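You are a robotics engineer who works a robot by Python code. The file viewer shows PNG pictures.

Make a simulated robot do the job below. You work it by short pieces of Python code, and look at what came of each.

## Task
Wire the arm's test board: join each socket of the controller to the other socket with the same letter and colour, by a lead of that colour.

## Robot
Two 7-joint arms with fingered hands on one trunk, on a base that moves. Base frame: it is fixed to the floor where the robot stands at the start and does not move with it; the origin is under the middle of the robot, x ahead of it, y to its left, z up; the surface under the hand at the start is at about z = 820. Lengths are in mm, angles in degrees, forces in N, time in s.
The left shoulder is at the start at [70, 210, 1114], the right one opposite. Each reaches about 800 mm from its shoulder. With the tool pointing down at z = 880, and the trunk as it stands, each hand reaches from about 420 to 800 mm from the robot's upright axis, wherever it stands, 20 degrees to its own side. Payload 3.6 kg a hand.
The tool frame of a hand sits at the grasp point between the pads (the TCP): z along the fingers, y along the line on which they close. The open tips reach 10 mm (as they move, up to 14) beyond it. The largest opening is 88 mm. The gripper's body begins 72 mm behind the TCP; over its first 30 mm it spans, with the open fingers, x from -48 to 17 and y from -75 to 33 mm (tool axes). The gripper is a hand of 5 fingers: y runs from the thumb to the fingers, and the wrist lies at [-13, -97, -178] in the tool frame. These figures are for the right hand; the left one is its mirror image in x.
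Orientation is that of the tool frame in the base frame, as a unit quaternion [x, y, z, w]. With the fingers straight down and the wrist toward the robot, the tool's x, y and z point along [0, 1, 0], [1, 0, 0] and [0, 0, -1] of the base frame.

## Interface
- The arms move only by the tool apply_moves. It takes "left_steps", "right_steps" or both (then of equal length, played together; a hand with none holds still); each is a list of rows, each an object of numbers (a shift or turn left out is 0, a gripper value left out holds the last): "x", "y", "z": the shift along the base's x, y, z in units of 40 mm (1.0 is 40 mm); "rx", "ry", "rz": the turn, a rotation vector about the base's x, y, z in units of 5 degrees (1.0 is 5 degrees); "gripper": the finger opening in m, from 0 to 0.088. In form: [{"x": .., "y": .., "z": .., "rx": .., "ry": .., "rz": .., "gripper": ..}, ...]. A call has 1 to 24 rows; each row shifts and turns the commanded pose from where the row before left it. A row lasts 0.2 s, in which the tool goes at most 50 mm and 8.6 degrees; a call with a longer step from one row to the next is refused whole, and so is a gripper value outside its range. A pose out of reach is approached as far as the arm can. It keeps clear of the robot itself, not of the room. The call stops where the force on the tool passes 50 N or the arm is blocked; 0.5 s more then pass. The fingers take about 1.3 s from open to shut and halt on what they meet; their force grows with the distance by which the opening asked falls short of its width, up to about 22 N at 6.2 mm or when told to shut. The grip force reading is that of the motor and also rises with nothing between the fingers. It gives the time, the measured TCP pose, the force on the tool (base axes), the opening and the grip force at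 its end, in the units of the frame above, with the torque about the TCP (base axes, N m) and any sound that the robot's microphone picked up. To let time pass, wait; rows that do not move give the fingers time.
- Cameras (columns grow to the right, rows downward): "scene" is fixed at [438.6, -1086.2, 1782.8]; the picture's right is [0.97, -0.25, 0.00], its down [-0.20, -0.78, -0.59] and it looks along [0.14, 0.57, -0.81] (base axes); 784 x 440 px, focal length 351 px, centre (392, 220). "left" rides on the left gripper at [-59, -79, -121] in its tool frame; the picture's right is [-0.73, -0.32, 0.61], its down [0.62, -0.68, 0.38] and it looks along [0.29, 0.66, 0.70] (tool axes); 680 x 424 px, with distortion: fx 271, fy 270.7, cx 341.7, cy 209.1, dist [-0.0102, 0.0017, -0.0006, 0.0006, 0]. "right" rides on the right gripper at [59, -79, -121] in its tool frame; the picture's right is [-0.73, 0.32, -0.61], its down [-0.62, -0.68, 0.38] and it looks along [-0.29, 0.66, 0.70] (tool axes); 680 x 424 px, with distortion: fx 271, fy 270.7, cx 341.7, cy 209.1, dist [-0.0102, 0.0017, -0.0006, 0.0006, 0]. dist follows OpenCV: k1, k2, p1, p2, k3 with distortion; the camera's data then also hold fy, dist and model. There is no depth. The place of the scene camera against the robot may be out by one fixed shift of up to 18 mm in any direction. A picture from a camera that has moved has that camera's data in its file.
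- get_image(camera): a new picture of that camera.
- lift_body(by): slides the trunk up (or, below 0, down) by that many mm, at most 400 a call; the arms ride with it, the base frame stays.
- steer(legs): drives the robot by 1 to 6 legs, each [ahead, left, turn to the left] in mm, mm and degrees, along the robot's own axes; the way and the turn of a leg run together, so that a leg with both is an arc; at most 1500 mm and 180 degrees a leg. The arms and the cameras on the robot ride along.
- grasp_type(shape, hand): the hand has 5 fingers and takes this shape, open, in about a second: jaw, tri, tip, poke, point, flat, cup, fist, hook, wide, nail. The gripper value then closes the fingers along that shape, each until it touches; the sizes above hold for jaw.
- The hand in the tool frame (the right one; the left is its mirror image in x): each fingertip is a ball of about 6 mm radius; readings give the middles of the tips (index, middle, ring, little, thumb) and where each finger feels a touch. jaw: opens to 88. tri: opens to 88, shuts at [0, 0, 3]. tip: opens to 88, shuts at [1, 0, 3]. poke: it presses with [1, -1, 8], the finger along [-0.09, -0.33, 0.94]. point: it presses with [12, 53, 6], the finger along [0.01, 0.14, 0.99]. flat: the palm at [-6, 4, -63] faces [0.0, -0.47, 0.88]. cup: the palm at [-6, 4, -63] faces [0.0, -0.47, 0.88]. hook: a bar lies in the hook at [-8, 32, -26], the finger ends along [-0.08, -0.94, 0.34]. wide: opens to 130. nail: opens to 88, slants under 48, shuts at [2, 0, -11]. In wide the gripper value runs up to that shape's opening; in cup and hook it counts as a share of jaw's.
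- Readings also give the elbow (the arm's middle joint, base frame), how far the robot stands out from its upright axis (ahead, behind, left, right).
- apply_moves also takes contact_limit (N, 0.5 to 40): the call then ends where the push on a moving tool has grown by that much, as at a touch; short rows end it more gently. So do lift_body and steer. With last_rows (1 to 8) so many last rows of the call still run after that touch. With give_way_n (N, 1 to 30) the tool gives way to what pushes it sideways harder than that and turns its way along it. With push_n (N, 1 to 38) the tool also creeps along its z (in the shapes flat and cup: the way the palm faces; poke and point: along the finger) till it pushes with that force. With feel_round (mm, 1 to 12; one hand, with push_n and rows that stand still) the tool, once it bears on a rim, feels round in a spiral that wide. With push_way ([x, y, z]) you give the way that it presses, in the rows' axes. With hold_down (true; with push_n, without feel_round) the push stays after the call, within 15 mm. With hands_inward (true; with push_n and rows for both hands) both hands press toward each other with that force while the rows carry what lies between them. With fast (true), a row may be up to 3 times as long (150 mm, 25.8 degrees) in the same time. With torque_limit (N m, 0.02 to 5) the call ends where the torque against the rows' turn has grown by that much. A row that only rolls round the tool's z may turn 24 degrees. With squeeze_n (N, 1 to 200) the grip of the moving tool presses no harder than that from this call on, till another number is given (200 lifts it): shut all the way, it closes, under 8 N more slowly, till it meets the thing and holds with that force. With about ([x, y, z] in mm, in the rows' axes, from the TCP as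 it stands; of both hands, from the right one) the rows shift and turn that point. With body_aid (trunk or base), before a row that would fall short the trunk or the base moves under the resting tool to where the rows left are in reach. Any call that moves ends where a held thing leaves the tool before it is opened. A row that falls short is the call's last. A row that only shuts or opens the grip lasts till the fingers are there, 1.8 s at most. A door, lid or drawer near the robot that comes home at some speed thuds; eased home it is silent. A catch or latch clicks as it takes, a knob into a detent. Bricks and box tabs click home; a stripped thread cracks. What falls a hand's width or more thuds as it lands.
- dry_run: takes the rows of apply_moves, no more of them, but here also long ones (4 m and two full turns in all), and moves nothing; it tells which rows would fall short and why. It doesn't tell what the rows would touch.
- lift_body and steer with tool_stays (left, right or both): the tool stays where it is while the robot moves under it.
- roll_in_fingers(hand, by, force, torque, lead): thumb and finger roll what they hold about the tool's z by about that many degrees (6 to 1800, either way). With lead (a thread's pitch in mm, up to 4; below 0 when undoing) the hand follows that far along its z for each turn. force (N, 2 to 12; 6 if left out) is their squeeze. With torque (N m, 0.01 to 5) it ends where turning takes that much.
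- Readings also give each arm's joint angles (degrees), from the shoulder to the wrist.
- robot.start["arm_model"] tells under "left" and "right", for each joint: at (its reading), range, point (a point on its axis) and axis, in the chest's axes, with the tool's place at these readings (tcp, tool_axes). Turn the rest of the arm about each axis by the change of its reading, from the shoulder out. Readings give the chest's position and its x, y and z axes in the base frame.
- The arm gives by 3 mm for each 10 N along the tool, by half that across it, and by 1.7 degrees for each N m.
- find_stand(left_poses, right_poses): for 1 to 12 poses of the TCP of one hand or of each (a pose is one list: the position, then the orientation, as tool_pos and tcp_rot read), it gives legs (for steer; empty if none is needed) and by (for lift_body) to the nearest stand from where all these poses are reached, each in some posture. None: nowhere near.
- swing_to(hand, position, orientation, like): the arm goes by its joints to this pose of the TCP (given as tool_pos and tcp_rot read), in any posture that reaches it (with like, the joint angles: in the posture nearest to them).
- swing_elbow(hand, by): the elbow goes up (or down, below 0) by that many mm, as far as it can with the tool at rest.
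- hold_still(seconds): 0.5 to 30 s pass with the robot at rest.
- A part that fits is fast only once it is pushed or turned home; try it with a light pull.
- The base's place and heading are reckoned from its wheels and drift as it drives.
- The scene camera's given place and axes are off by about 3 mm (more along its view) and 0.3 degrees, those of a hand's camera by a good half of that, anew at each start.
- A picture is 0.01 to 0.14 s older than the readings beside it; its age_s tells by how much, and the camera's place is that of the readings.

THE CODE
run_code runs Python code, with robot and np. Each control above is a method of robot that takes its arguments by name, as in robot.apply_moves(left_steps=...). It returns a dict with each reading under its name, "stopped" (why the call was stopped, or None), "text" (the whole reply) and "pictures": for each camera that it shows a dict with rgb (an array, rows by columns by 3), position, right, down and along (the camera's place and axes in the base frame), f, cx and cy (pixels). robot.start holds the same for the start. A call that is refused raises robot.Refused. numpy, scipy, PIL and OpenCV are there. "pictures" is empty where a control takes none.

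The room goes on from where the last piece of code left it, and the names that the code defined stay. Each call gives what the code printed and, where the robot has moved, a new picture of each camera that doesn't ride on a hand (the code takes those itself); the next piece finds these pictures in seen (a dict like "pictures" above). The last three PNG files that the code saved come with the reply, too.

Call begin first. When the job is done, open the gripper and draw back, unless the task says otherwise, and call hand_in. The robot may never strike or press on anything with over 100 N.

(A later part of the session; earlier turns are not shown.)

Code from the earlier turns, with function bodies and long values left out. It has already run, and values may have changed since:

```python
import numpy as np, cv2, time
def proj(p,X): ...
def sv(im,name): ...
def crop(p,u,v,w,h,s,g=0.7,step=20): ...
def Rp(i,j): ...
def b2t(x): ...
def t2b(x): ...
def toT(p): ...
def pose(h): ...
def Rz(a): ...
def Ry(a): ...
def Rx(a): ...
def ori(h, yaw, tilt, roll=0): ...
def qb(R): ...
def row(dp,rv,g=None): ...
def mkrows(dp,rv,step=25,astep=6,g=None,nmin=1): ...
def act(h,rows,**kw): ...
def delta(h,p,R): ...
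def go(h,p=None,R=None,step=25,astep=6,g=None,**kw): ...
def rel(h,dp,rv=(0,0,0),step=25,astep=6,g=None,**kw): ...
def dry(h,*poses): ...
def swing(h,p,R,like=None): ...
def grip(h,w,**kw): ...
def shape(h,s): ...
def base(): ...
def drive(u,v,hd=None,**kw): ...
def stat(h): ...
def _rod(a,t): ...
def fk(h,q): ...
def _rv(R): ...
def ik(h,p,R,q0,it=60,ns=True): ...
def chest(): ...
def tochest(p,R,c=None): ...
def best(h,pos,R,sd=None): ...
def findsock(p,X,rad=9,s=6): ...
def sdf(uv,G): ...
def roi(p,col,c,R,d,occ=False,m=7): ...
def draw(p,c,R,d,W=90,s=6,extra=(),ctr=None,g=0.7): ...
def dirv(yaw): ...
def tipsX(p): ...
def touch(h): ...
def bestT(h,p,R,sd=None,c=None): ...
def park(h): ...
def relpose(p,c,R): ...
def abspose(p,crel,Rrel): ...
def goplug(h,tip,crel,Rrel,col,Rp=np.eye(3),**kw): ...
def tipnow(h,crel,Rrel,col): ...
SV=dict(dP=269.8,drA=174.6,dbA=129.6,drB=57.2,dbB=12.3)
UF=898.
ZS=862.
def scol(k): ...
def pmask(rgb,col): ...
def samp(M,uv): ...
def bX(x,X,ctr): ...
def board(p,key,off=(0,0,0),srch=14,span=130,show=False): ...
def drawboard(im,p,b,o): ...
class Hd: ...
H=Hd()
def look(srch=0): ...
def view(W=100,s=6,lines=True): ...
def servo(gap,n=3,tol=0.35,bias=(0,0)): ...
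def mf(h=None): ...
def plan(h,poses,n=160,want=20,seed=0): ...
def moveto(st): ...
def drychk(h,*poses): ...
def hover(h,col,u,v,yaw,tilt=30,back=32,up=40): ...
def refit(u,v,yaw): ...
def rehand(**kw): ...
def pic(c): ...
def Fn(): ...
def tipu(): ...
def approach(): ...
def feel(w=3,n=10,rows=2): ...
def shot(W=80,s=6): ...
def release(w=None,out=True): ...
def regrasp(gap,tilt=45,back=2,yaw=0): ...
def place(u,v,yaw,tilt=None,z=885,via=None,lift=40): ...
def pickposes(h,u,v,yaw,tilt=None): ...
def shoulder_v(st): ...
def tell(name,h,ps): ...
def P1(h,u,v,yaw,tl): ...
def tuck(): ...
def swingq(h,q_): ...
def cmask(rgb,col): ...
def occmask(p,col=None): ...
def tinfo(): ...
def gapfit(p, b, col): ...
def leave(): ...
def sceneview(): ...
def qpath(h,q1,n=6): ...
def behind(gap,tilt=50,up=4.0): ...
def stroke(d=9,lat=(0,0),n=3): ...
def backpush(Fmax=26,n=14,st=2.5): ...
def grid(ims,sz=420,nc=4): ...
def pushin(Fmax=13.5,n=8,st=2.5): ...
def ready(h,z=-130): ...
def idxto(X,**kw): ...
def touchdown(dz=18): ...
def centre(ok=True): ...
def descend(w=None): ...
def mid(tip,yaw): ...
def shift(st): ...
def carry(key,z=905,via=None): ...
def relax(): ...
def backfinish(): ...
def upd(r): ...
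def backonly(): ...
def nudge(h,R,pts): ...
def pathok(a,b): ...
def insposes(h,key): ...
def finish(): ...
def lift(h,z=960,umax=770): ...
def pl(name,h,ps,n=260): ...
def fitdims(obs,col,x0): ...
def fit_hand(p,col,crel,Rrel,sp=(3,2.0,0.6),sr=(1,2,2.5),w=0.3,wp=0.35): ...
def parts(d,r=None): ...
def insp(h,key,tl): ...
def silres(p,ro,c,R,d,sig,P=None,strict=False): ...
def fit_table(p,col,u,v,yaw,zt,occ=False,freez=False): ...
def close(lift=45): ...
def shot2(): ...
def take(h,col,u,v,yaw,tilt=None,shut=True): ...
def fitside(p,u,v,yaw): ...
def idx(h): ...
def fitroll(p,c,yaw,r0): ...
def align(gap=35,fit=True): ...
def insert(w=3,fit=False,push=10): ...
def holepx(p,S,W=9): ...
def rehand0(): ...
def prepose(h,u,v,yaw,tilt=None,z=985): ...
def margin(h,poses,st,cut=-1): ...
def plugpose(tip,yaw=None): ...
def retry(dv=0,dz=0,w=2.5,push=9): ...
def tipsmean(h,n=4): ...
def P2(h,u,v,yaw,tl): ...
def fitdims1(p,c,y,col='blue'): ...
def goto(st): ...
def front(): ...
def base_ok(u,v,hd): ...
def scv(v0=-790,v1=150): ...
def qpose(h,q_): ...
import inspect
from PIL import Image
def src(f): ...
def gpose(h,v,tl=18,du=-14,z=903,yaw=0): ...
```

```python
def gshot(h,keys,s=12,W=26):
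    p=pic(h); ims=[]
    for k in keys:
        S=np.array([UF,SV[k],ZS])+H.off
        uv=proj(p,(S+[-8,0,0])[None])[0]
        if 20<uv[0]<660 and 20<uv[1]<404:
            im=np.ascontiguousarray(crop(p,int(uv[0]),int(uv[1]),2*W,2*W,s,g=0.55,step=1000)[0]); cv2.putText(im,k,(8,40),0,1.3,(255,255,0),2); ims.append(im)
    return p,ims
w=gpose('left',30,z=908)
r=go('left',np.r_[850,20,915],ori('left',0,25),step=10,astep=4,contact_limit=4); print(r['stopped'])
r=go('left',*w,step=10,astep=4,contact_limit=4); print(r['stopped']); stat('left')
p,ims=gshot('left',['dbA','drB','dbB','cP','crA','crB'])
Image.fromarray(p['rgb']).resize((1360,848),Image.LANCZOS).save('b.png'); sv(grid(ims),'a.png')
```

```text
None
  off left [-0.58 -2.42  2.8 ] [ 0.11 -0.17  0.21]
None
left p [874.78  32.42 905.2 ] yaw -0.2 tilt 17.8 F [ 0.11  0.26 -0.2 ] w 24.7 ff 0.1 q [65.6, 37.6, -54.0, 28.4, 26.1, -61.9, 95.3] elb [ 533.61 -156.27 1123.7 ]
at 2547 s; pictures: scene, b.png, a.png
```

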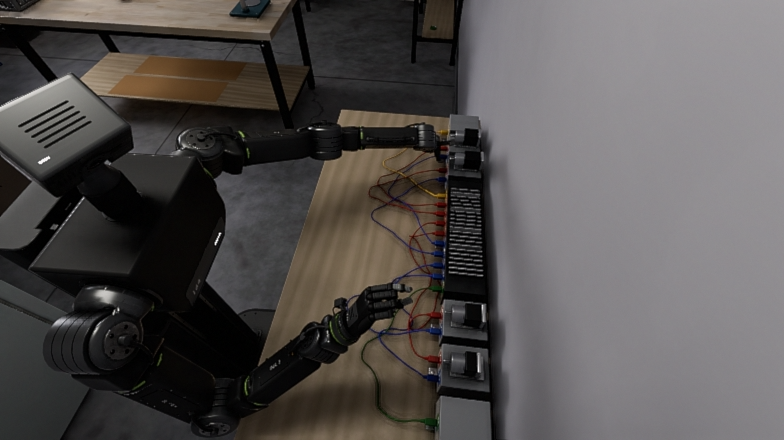

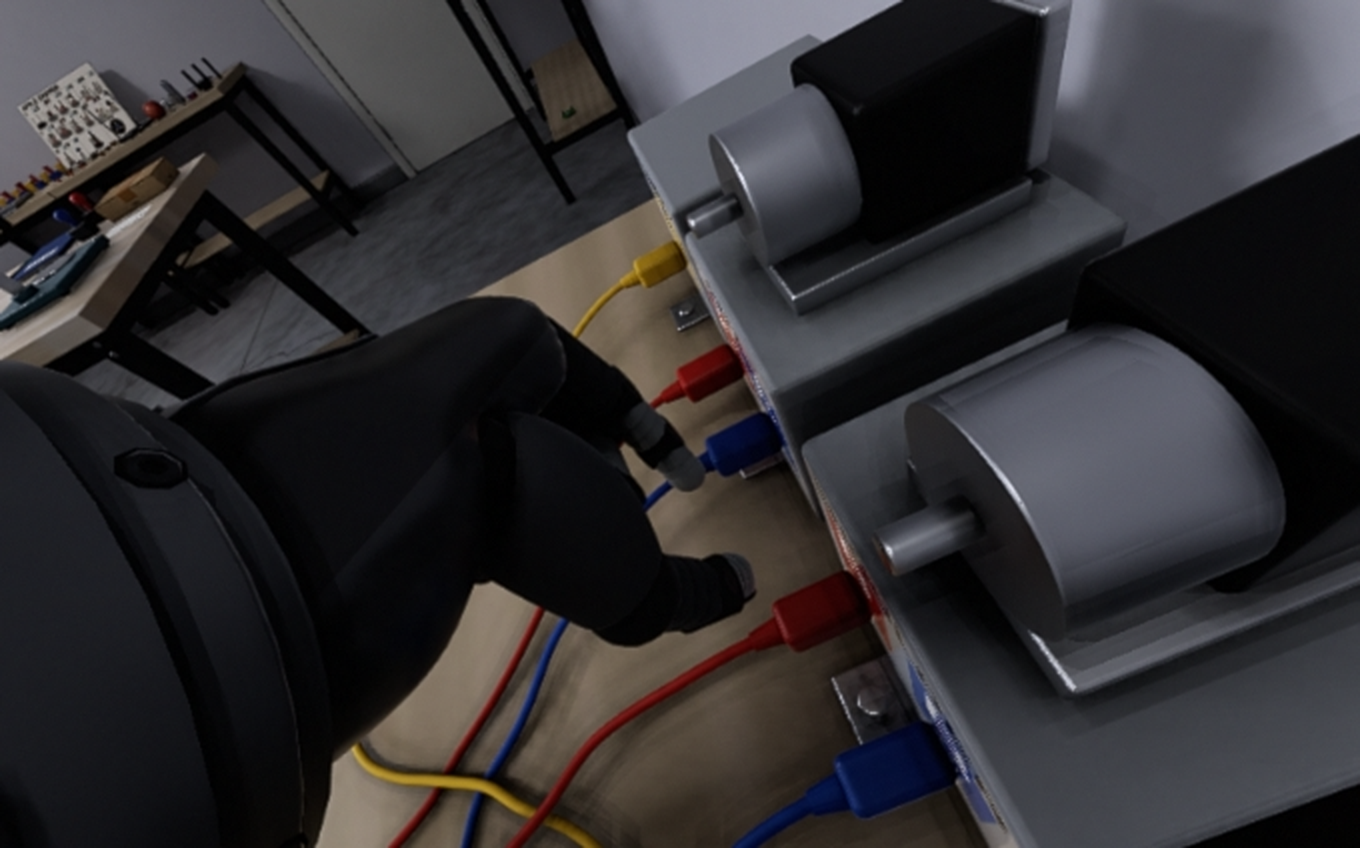

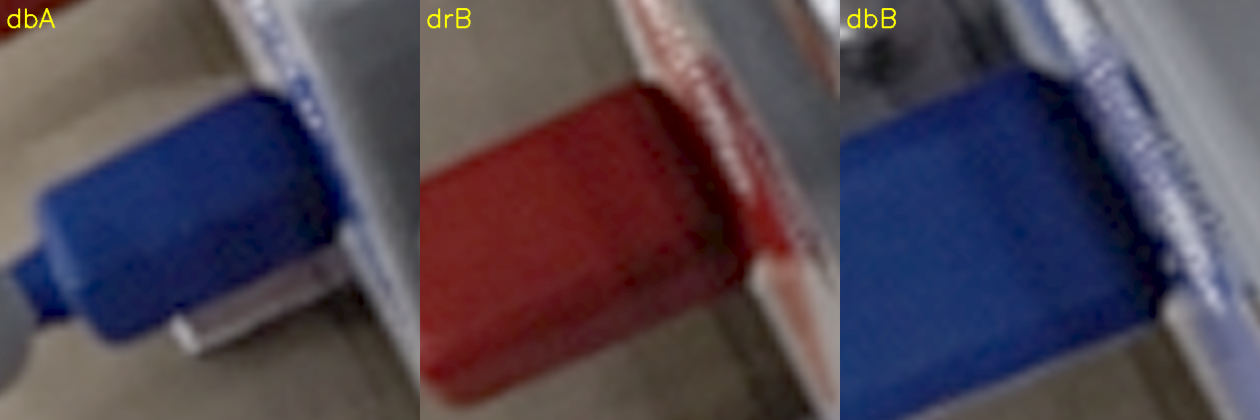

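```python
allims={}
p,ims=gshot('left',['dP','drA'],W=18); allims.update(dict(zip(['dP','drA'],ims)))
for v,ks in [(-100,['cP','crA']),(-175,['crB','crC']),(-250,['crD','cbA']),(-325,['cbB','cbC'])]:
    w=gpose('left',v,z=908,du=-16)
    if not drychk('left',w): break
    r=go('left',*w,step=10,astep=4,contact_limit=4); stat('left')
    if r['stopped']: print(r['stopped']); break
    p,ims=gshot('left',ks); allims.update(dict(zip(ks,ims)))
Image.fromarray(p['rgb']).resize((1360,848),Image.LANCZOS).save('b.png'); sv(grid(list(allims.values())),'a.png')
```

```text
left p [871.24 -99.68 909.3 ] yaw 0.4 tilt 17.9 F [ 0.31 -0.52 -0.2 ] w 24.7 ff 0.1 q [66.6, 41.7, -73.1, 59.8, 33.4, -81.3, 120.3] elb [ 519.78 -137.42 1123.3 ]
left p [ 872.82 -176.07  907.4 ] yaw -0.2 tilt 17.8 F [-0.09  1.04 -0.4 ] w 24.7 ff 0.1 q [78.9, 36.8, -97.8, 64.3, 47.2, -81.8, 134.7] elb [ 547.17 -158.26 1160.3 ]
left p [ 872.69 -249.47  908.9 ] yaw -0.1 tilt 18.4 F [-0.39  0.17 -0.2 ] w 24.7 ff 0.2 q [87.0, 27.2, -113.4, 65.0, 58.7, -81.4, 145.3] elb [ 571.64 -203.99 1189.3 ]
left p [ 874.8  -325.01  907.7 ] yaw 0.5 tilt 17.6 F [ 0.55 -0.32 -0.3 ] w 24.7 ff 0.0 q [89.7, 15.4, -120.5, 60.0, 68.3, -81.8, 150.2] elb [ 587.07 -264.74 1196.9 ]
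at 2564 s; pictures: scene, b.png, a.png
```

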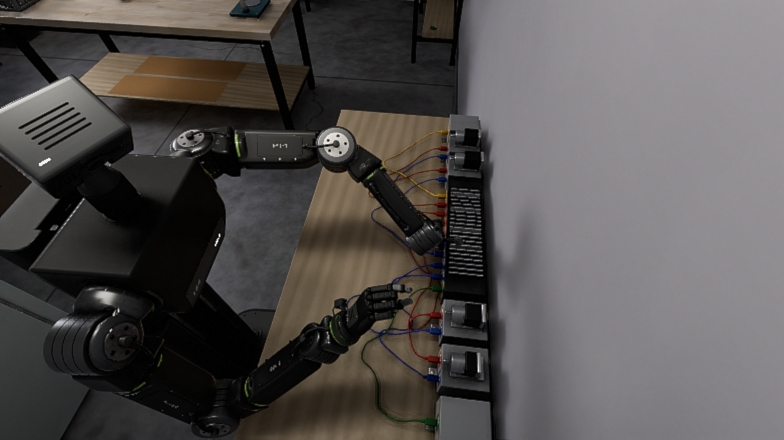

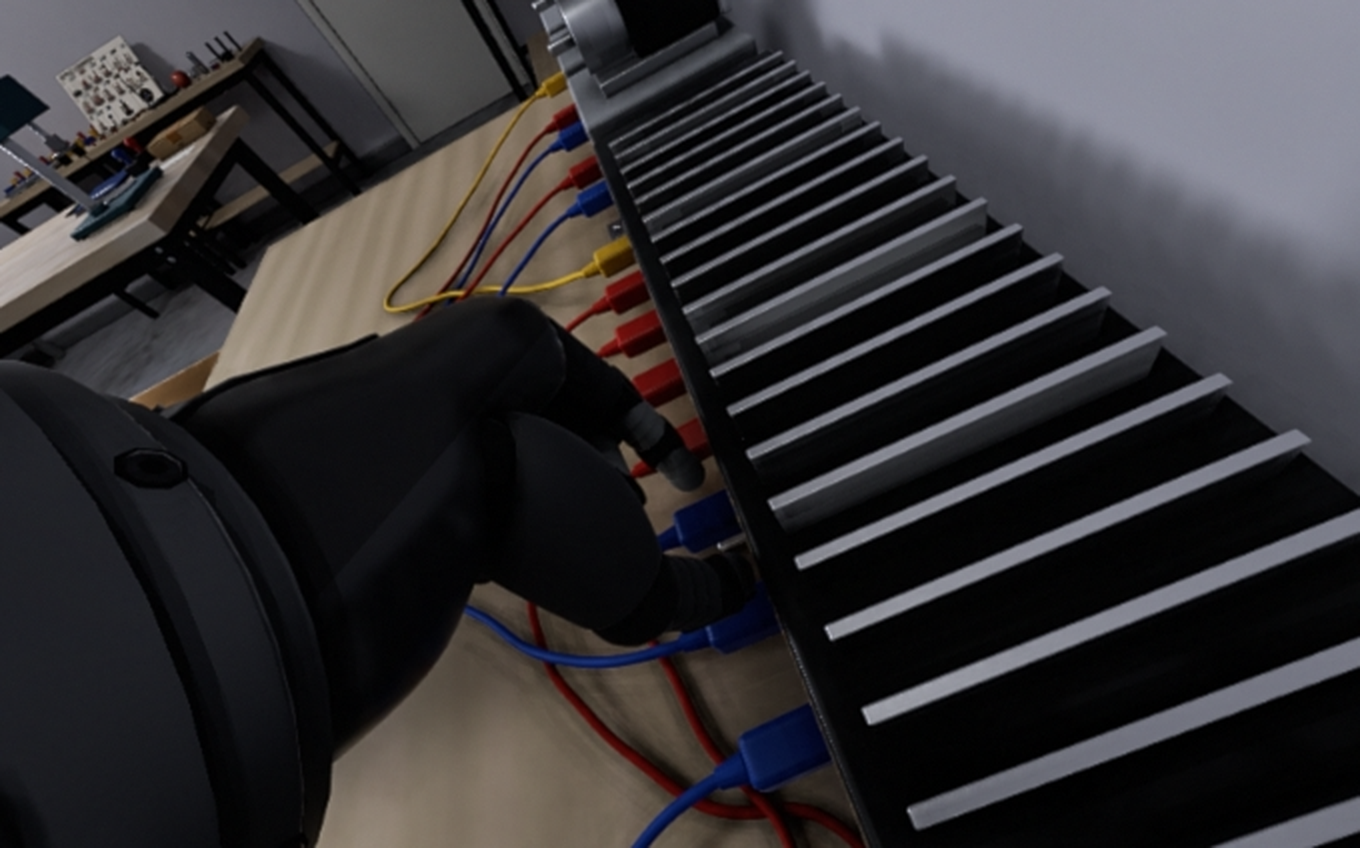

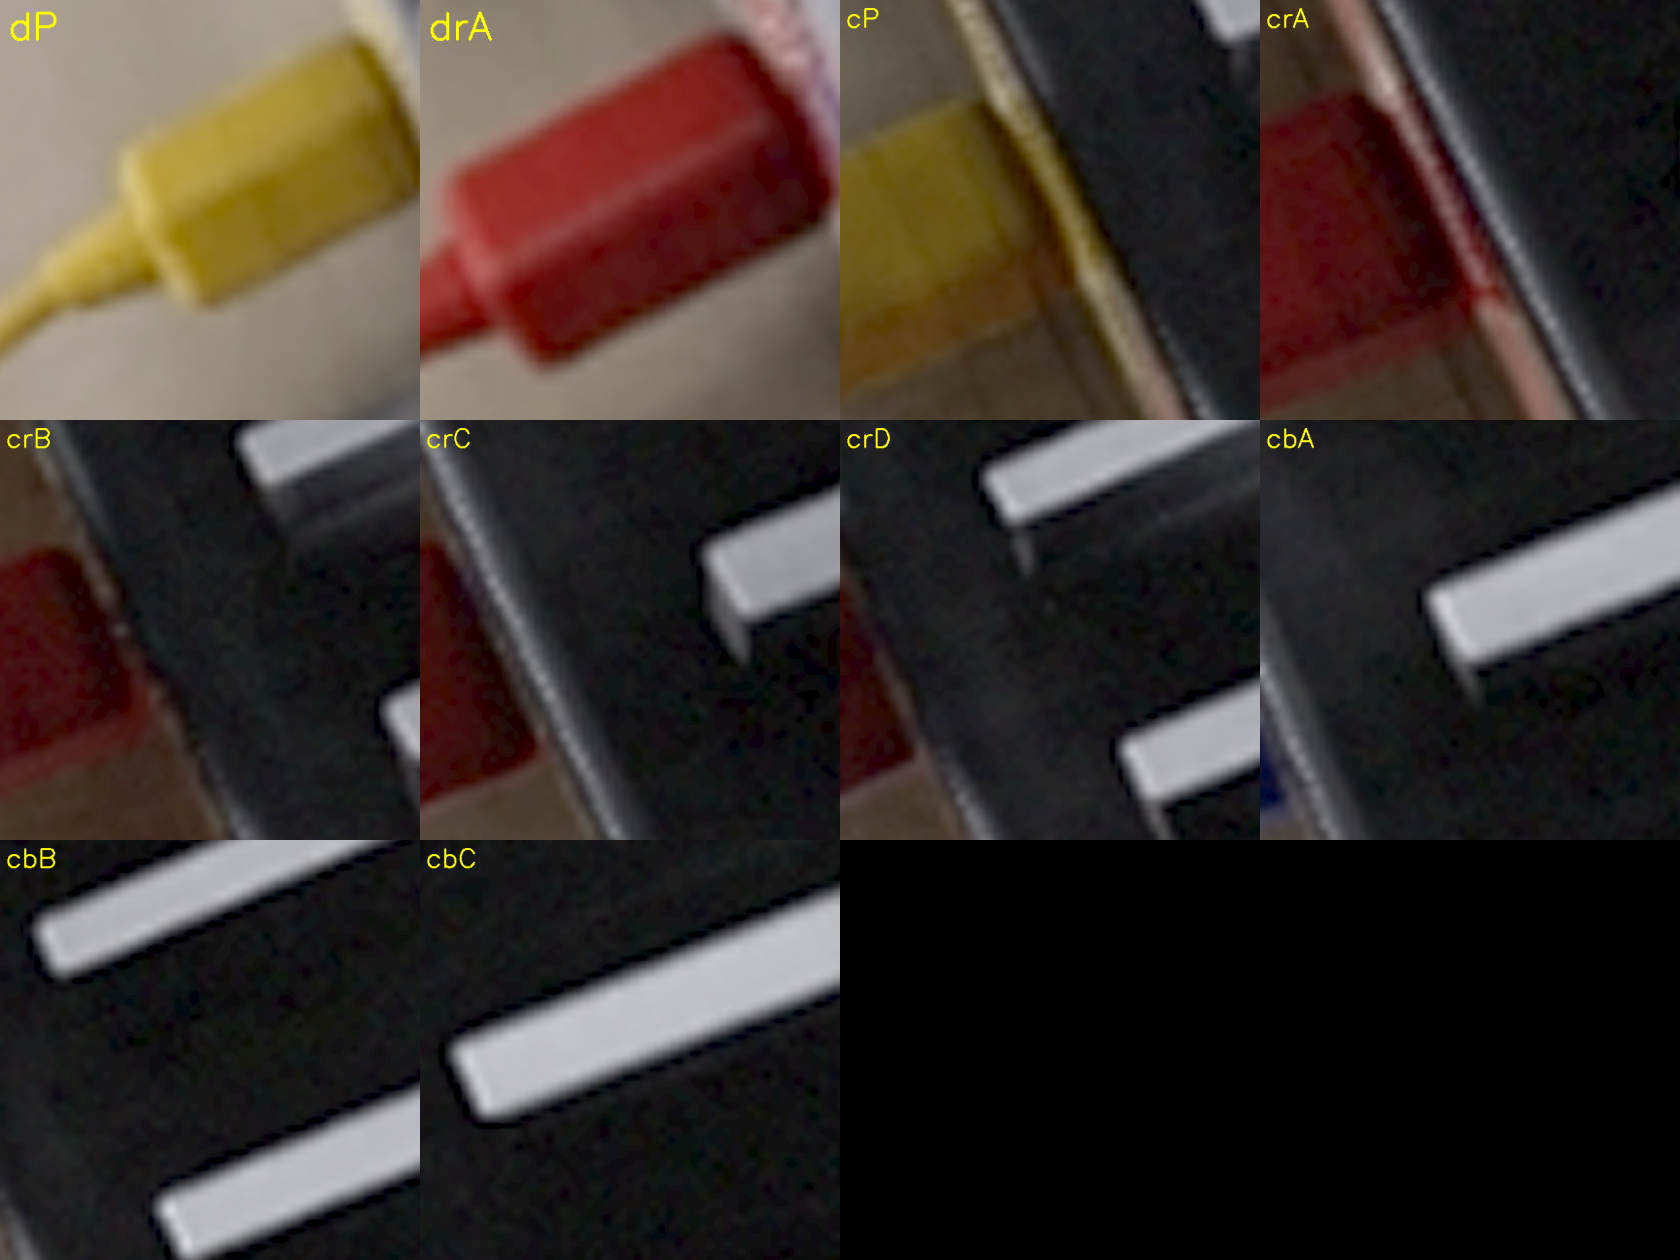

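```python
rel('left',(-18,0,0),step=6); 
def gshot2(h,keys,du,s=10,W=26):
    p=pic(h); ims=[]
    for k in keys:
        S=np.array([UF+du,SV[k]+H.off[1],ZS+H.off[2]])
        uv=proj(p,(S+[-8,0,0])[None])[0]
        if 20<uv[0]<660 and 20<uv[1]<404:
            im=np.ascontiguousarray(crop(p,int(uv[0]),int(uv[1]),2*W,2*W,s,g=0.5,step=1000)[0]); cv2.putText(im,k,(8,40),0,1.3,(255,255,0),2); ims.append(im)
    return p,ims
p,ims=gshot2('left',['crC','crD','cbA','cbB','cbC'],-9)
Image.fromarray(p['rgb']).resize((1360,848),Image.LANCZOS).save('b.png'); sv(grid(ims),'a.png')
```

```text
at 2565 s; pictures: scene, b.png, a.png
```

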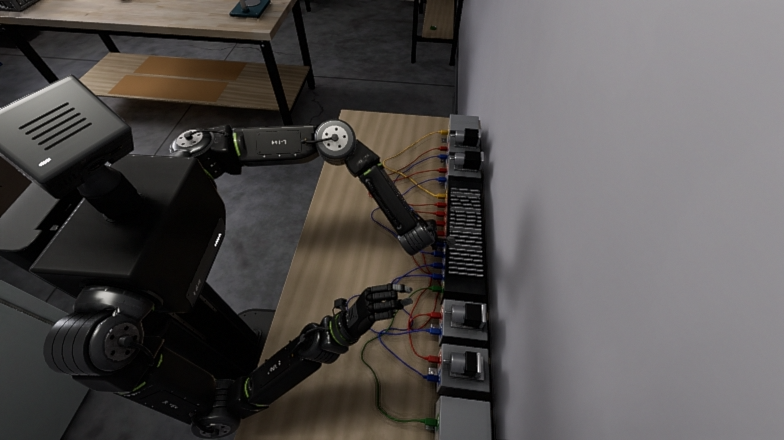

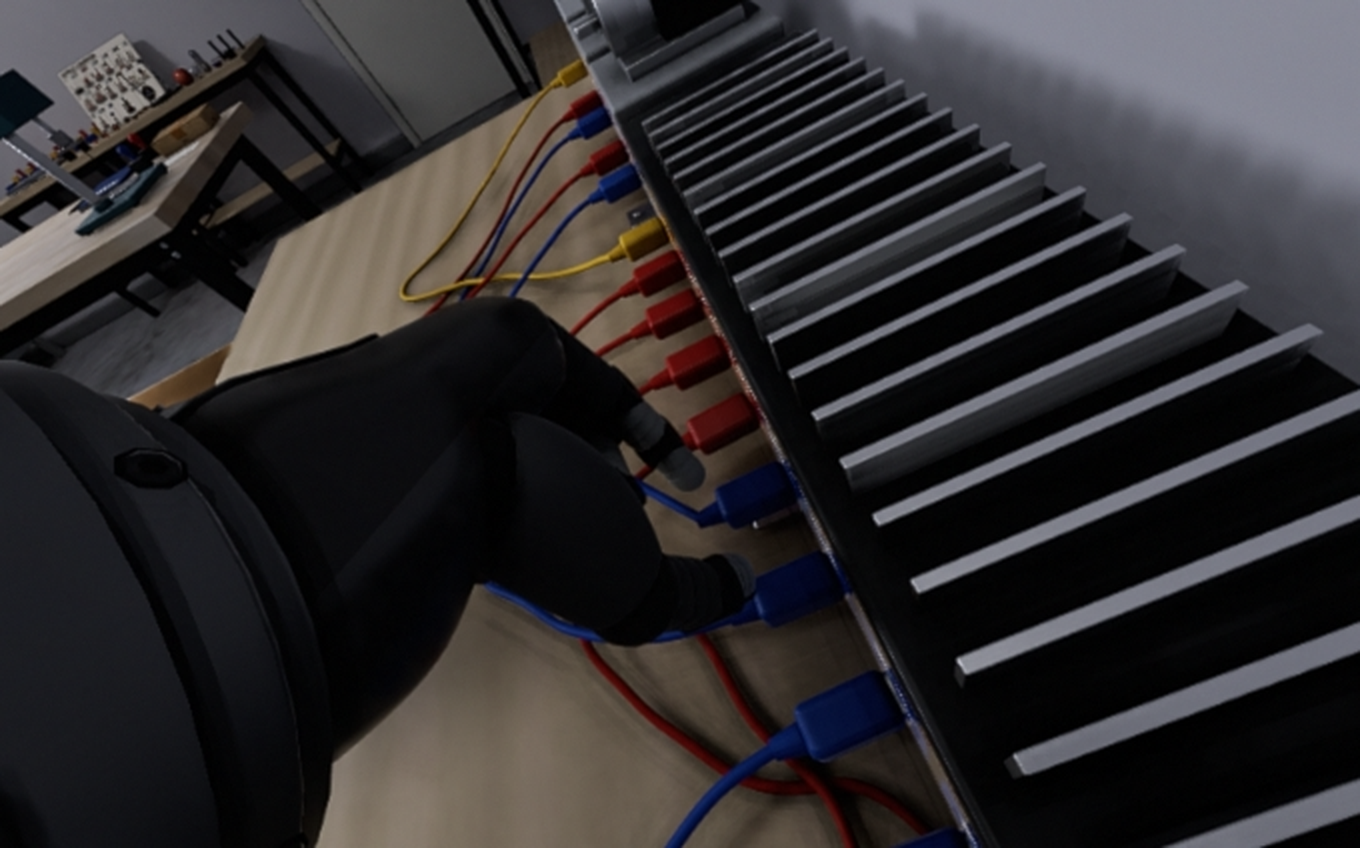

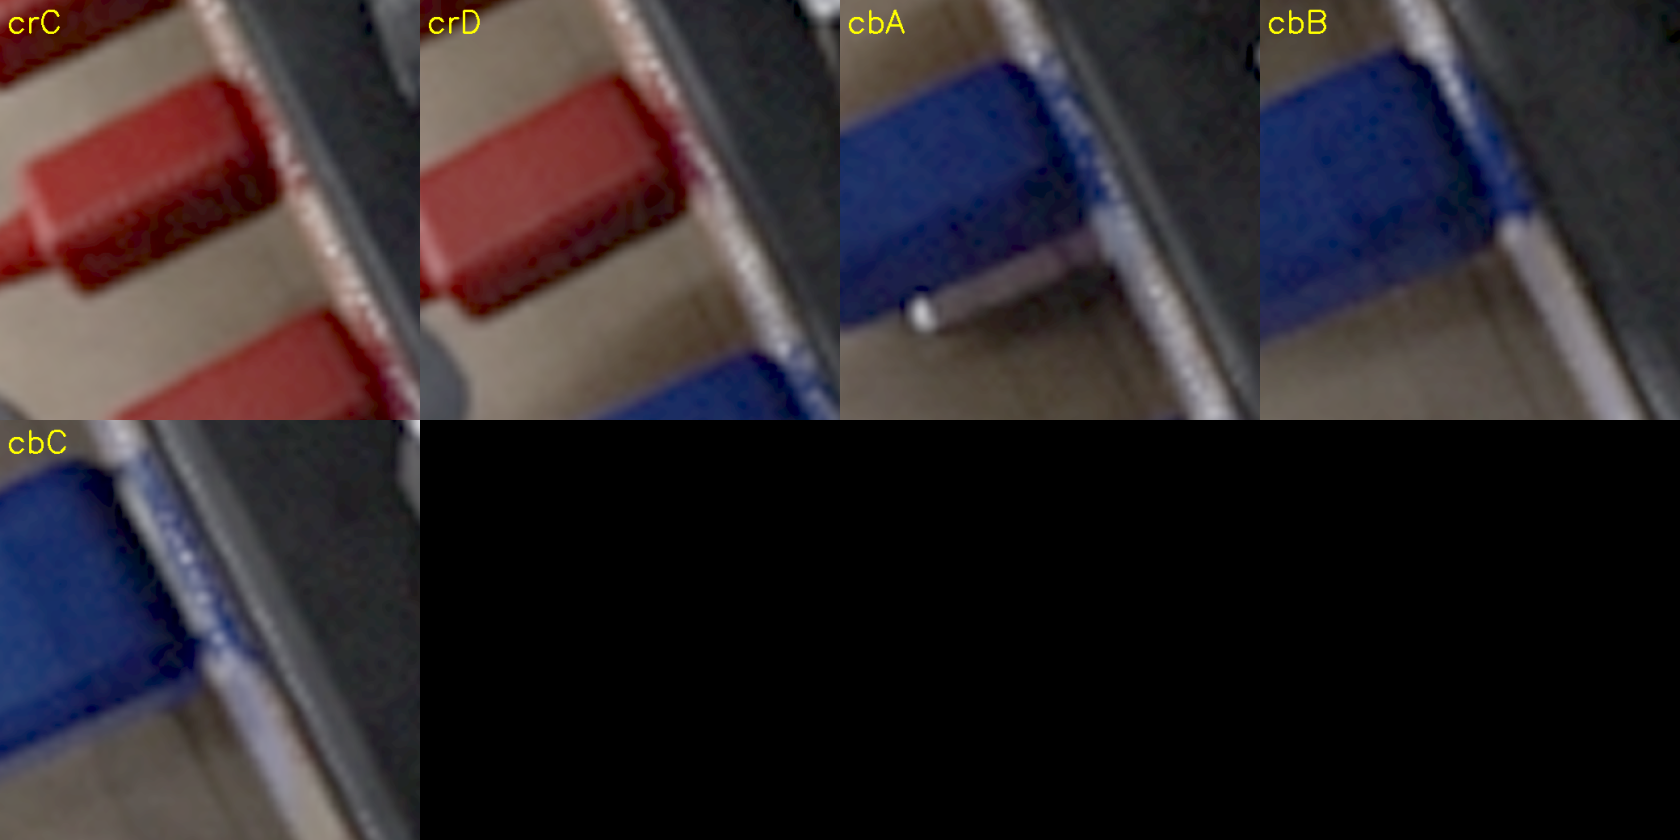

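```python
p0,R0=pose('left'); ims=[]
ks=['cbA','cbB','cbC','cbD','cS']
for k in ks:
    dv=SV[k]-SV['cbC']+8
    w=(p0+[dv*0.045,dv,0],R0)
    if not drychk('left',w): print('no',k); continue
    r=go('left',*w,step=10,astep=4,contact_limit=4)
    if r['stopped']: print(r['stopped']); break
    acc=[]
    p,im=gshot2('left',[k],-6+dv*0.045,W=34); ims+=im
stat('left'); stat('right')
sv(grid(ims,550),'a.png')
```

```text
left p [ 852.53 -397.    907.5 ] yaw 0.2 tilt 17.8 F [0.06 0.13 0.6 ] w 24.7 ff 0.0 q [93.2, 5.4, -128.6, 60.8, 78.3, -81.5, 157.2] elb [ 593.17 -317.56 1215.  ]
right p [ 771.35 -617.1  1172.9 ] yaw 103.0 tilt -8.0 F [ 0.22 -0.02 -0.5 ] w 25.5 ff 0.1 q [13.3, 10.6, -19.2, 118.5, -89.4, -6.0, 92.5] elb [ 374.2  -787.13  927.1 ]
at 2578 s; pictures: scene
```

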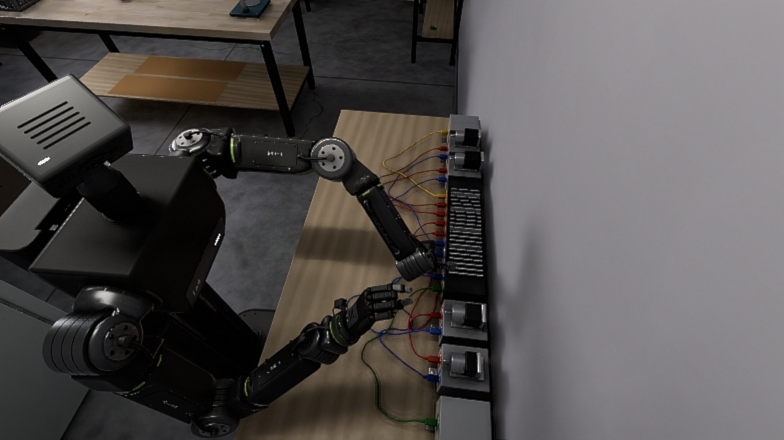

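```python
print(len(ims),[i.shape for i in ims])
sv(grid(ims),'c.png')
```

```text
5 [(680, 680, 3), (680, 680, 3), (680, 680, 3), (680, 680, 3), (680, 680, 3)]
at 2578 s; pictures: c.png
```

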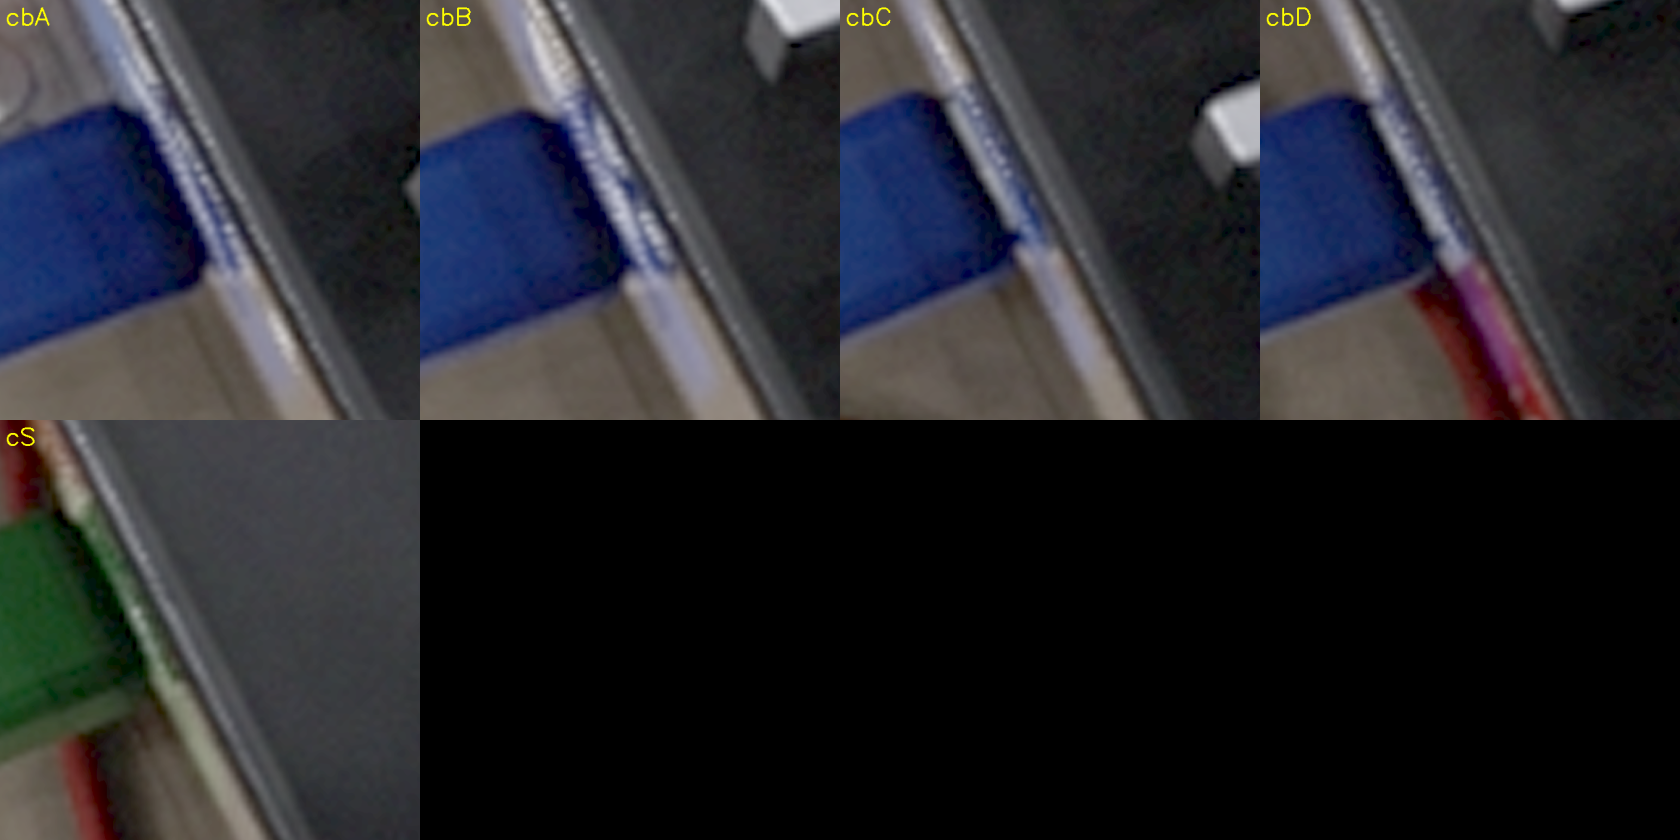

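```python
r=rel('left',(-40,0,40),step=12,contact_limit=5); print(r['stopped'])
go('left',np.r_[770,-200,990],ori('left',-10,30),step=20,astep=5); stat('left')
ready('left'); stat('left')
print(pathok(base(),(150,-240,0)))
moveto((150,-240,0)); ready('right'); stat('right')
src(backonly)
for k in ['cbC','cbD']: print(k,pl(k,'right',insposes('right',k)))
```

```text
None
left p [ 768.35 -201.11  989.5 ] yaw -10.1 tilt 29.8 F [ 0.35 -0.62  0.8 ] w 24.7 ff 0.1 q [115.0, 52.6, -136.5, 113.7, 47.7, -77.3, 162.8] elb [ 484.53  -89.15 1282.  ]
left p [ 710.27 -272.42 1083.8 ] yaw -81.2 tilt 24.9 F [0.76 0.51 0.4 ] w 24.8 ff 0.1 q [74.2, 79.6, -67.2, 123.5, 72.2, -58.1, 66.1] elb [ 374.91  -21.81 1202.3 ]
left p [ 710.27 -272.42 1083.8 ] yaw -81.2 tilt 24.9 F [0.76 0.51 0.4 ] w 24.8 ff 0.1 q [74.2, 79.6, -67.2, 123.5, 72.2, -58.1, 66.1] elb [ 374.91  -21.81 1202.3 ]
True
  base [ 146.5 -234.7    0.3]
right p [ 641.22 -490.34 1082.4 ] yaw 80.1 tilt 25.0 F [0.02 0.22 1.3 ] w 25.5 ff 0.0 q [66.1, 78.8, -59.3, 124.0, 70.6, -59.1, 66.6] elb [ 304.27 -739.14 1197.4 ]
right p [ 641.22 -490.34 1082.4 ] yaw 80.1 tilt 25.0 F [0.02 0.22 1.3 ] w 25.5 ff 0.0 q [66.1, 78.8, -59.3, 124.0, 70.6, -59.1, 66.6] elb [ 304.27 -739.14 1197.4 ]
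backonly ()
None =>s
behind H .gap () ?FALSE
H .ims .append|self H .im2 () backpush () =>s H .ims .append|self shot 100 5 () () leave () H .ims .append|self H .im4 ()
print '  RESULT' H .key 'snap' s 'gap' H .gap () ret None

cbC right [163.  59.  16.] m 16 True
cbC [162.78  58.76  15.78]
cbD right [163.  20.  16.] m 16 True
cbD [162.78  20.34  15.78]
at 2593 s; pictures: scene
```

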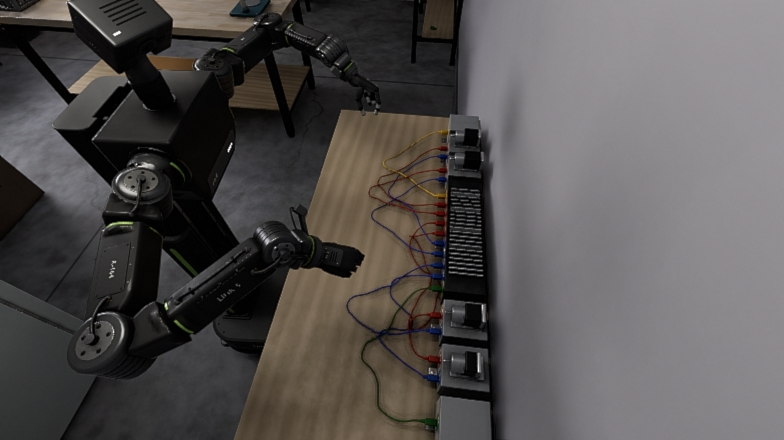

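```python
src(behind); src(backpush); src(leave); src(look)
for st_ in [(150,-240,0),(190,-240,10),(200,-200,10),(200,-240,17),(200,-150,10),(210,-280,10)]:
    print(st_,[round(float(margin('right',[(np.array([845,v,908.]),ori('right',0,22))],st_)[0])) for v in (-480,-530,-600,-650,-700,-770)])
```

```text
behind (gap, tilt=50, up=4.0)
H .h =>h DIM H .col =>d board H .p H .key H .off 4 () 'S' =>S, h 'left' bool(==) ?FALSE -1 1 =>sg
np .array|self gap d 'L' - 10 - sg 1.0 * up () =>off PIN h (0, 0, 1.0) - =>PN
tilt 45 40 35 to L5 =>tl
ori h 0 tl () =>R, S off + R, PN @ - =>t
drychk h, t (-8, 0, 20) + R t, R t (18, 0, 0) + R () ?TRUE
ret False
go h, t (-8, 0, 20) + R 10 4 ('step', 'astep') ()
8.0 =>w
range 4 () to L12 =>it
tipsmean h () =>T, T (0, 1) T (4, 1) - =>sep
12 sep bool(<) ?FALSE 16.6 bool(<) ?FALSE ST h '_finger_force' + 2 bool(<) ?FALSE
it ?FALSE float np .clip|self w, sep 14.8 - - 4.5 13 () () =>w
grip h 20 () grip h, w () np .array|self ST h '_fingertips' + () =>T
print '  tips' T 0 T 4 ST h '_finger_force' + 'tilt' tl ()
T (0, 1) T (4, 1) - 8 bool(<) ?FALSE ret False
enumerate (-8, 0, 8) (0, 0, 0) (0, 0, 0) () to L21 =>k =>dd
pic h () =>p board p H .key H .off k 0 bool(==) ?FALSE 3 0 () =>b b 'x' None 3 .copy|self () H =>off
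b 'S' off + dd + p 'tp' p 'tR' PN @ + - =>e
k 2 bool(==) ?FALSE np .abs|self e 1 None () .max|self () 0.9 bool(<) ?FALSE
rel h e k 2 bool(==) ?FALSE 0.7 1 * 4 3 ('step', 'contact_limit') ()
pic h () =>p board p H .key H .off 0 () =>b p H =>p b H =>b b 'S' H =>S
print '  behind: off by' p 'tp' p 'tR' PN @ + b 'S' off + - 'n' b 'n' ()
relpose p b 'S' gap, d 'L' 2 / + 4 + 0 0 - np .eye|self 3 () () H =>crel H =>Rrel mf () H =>F0 None H =>snap
draw p b 'S' gap, d 'L' 2 / + 0 0 - np .eye|self 3 () d 110 5 tipsX p () b 'S' gap, d 'L' + 0 0 - ('ctr',) () H =>im2 ret True

backpush (Fmax=26, n=14, st=2.5)
range n () to L4 =>i
stroke st 1 ('n',) () Fn () H .F0 - =>F
F 0 Fmax bool(>) ?TRUE H .snap ?FALSE F 0 12 bool(>) ?TRUE tipu () H .S - 0 DIM H .col 'pl' 6 + bool(>) ?TRUE
H .snap ret 
H .snap ret 

leave ()
H .h =>h Fn () H .F0 - =>F
rel h, F 0 0.55 * 0 0 4 ('step',) () grip h 16 () rel h (-5, 0, 0) () rel h (-5, 0, 22) 6 5 ('step', 'contact_limit') () pose h () =>p0, R0
go h min p0 0 H .S 0 75 - () p0 1 H .S 2 45 + ori h 0 35 () 12 25 ('step', 'g') ()
pic h () =>p, p H =>p board p H .key H .off 5 () =>b DIM H .col =>d gapfit p, b H .col () H =>gap print '  gap' H .gap ()
draw p, b 'S' d 'L' 2 / 0 0 - np .eye|self 3 () d 100 6 () H =>im4 ret None

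look (srch=0)
pic H .h () =>p board p H .key H .off srch () =>b, b 'x' None 3 .copy|self () H =>off p H =>p b H =>b
abspose p H .crel H .Rrel () =>c, R DIM H .col =>d, c R None None 0 d 'L' 2 / d 'pl' + * + H =>tip H .tip b 'S' - H =>err
Rot .from_rotvec|self np .radians|self b 'x' 3 6 () () .as_matrix|self () H =>Rb np .degrees|self _rv R H .Rb .T @ () () H =>aerr
print '  look: tip-socket' H .err 'ang' H .aerr 'S' b 'S' 'n' b 'n' 'rms %.2f' b 'rms' % ()
p ret 

(150, -240, 0) [1, 3, 7, 9, -1, -1]
(190, -240, 10) [0, 0, 2, 5, 9, 18]
(200, -200, 10) [4, 0, 3, 8, 13, 22]
(200, -240, 17) [1, 2, 5, 4, 10, 19]
(200, -150, 10) [0, 2, 8, 13, 20, -1]
(210, -280, 10) [2, 2, 4, 1, 4, 11]
at 2593 s; pictures: none, as the robot has not moved
```

```python
print(pathok(base(),(195,-200,10)))
moveto((195,-200,10))
w=(np.r_[770,-600,985],ori('right',5,35))
print(drychk('right',w))
print(margin('right',[w],base()))
stat('right')
```

```text
True
  base [ 196.5 -198.1    9.7]
True
(np.float64(1.9673827366120378), [array([  91.8 ,   81.58, -108.69,  112.27,   33.44,  -79.03,  150.59])])
right p [ 725.04 -371.78 1083.8 ] yaw 89.9 tilt 25.1 F [-0.14 -1.02 -0.1 ] w 25.5 ff 0.2 q [66.1, 78.8, -59.3, 124.0, 70.6, -59.1, 66.6] elb [ 434.03 -673.68 1198.  ]
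at 2596 s; pictures: scene
```

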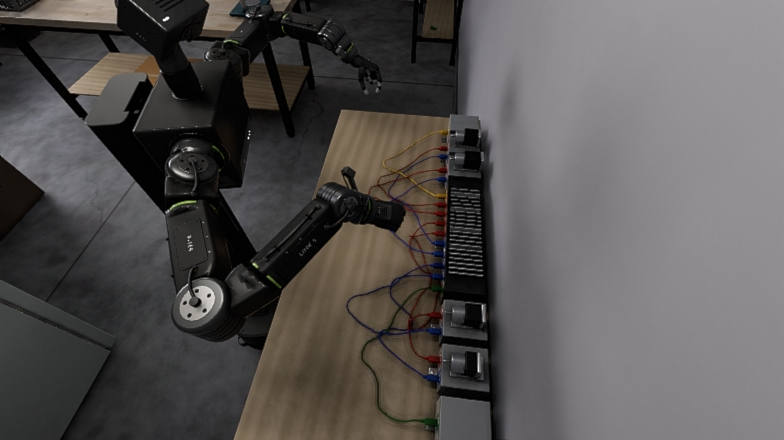

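```python
way=[(np.r_[760,-560,1020],ori('right',45,32)),(np.r_[790,-660,950],ori('right',5,35))]
if drychk('right',*way):
    for w in way:
        r=go('right',*w,step=25,astep=6)
    stat('right')
    p=pic('right')
    b=board(p,'drD',[-14,-46,-4],16); print(b)
    Image.fromarray(p['rgb']).resize((1360,848),Image.LANCZOS).save('b.png')
```

```text
right p [ 789.5  -660.68  948.9 ] yaw 4.8 tilt 34.9 F [-0.45 -0.5   0.7 ] w 25.5 ff 0.1 q [49.0, 82.2, -68.1, 100.4, 29.2, -68.3, 144.1] elb [ 409.88 -681.1  1179.1 ]
{'x': array([-31.57, -42.09,  -2.2 ,   0.06,   0.07,  -1.82,  -0.13]), 'S': array([ 866.43, -649.19,  859.8 ]), 'n': 53, 'rms': np.float64(0.3875131104510156), 'ctr': array([ 898. , -607.1,  862. ]), 'key': 'drD'}
at 2600 s; pictures: scene, b.png
```

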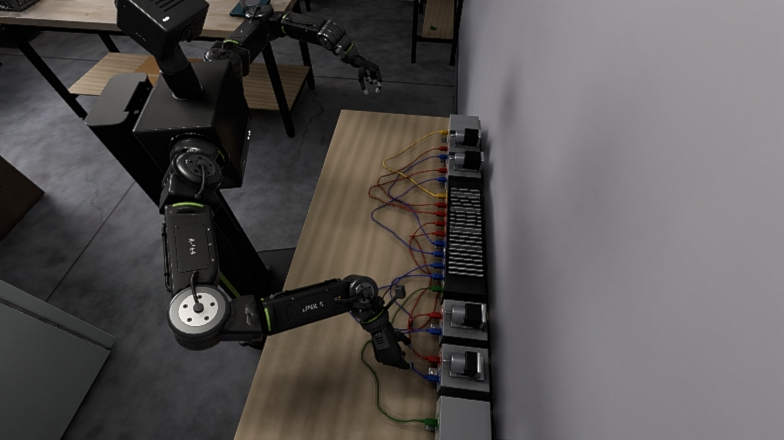

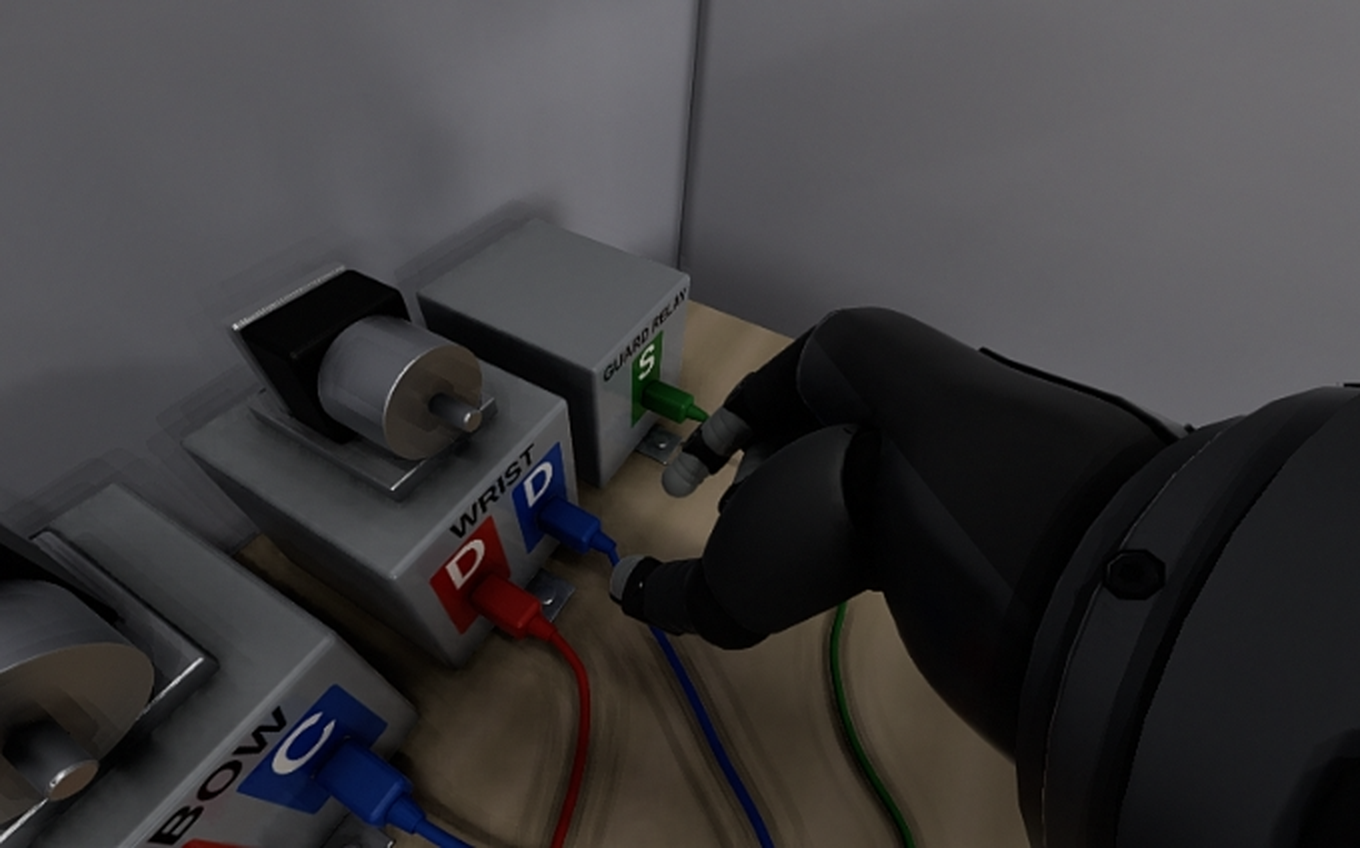

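```python
H.off=b['x'][:3].copy()
fu=lambda v: 866.4+0.032*(v+649)
ims=[]
for k in ['dS','dbD','drD','dbC','drC']:
    vs=SV[k]+H.off[1]; v=vs-35
    w=(np.r_[fu(v)-38,v,908],ori('right',-1.8,19))
    if not drychk('right',w):
        v=vs+10; w=(np.r_[fu(v)-38,v,908],ori('right',-1.8,19))
        if not drychk('right',w): print('skip',k); continue
    r=go('right',*w,step=10,astep=4,contact_limit=4)
    if r['stopped']: print(r['stopped']); break
    p,im=gshot2('right',[k],fu(vs)-UF,W=34); ims+=im
stat('right')
sv(grid(ims),'a.png'); Image.fromarray(p['rgb']).resize((1360,848),Image.LANCZOS).save('b.png')
```

```text
off right [-2.28 -1.89  0.5 ] [-0.21 -0.23 -0.07]
right p [ 833.31 -565.    907.5 ] yaw -1.8 tilt 18.8 F [ 0.57 -0.64  0.8 ] w 25.5 ff 0.0 q [84.9, 56.5, -109.3, 81.8, 50.6, -80.8, 145.7] elb [ 529.47 -598.47 1190.6 ]
at 2620 s; pictures: scene, a.png, b.png
```

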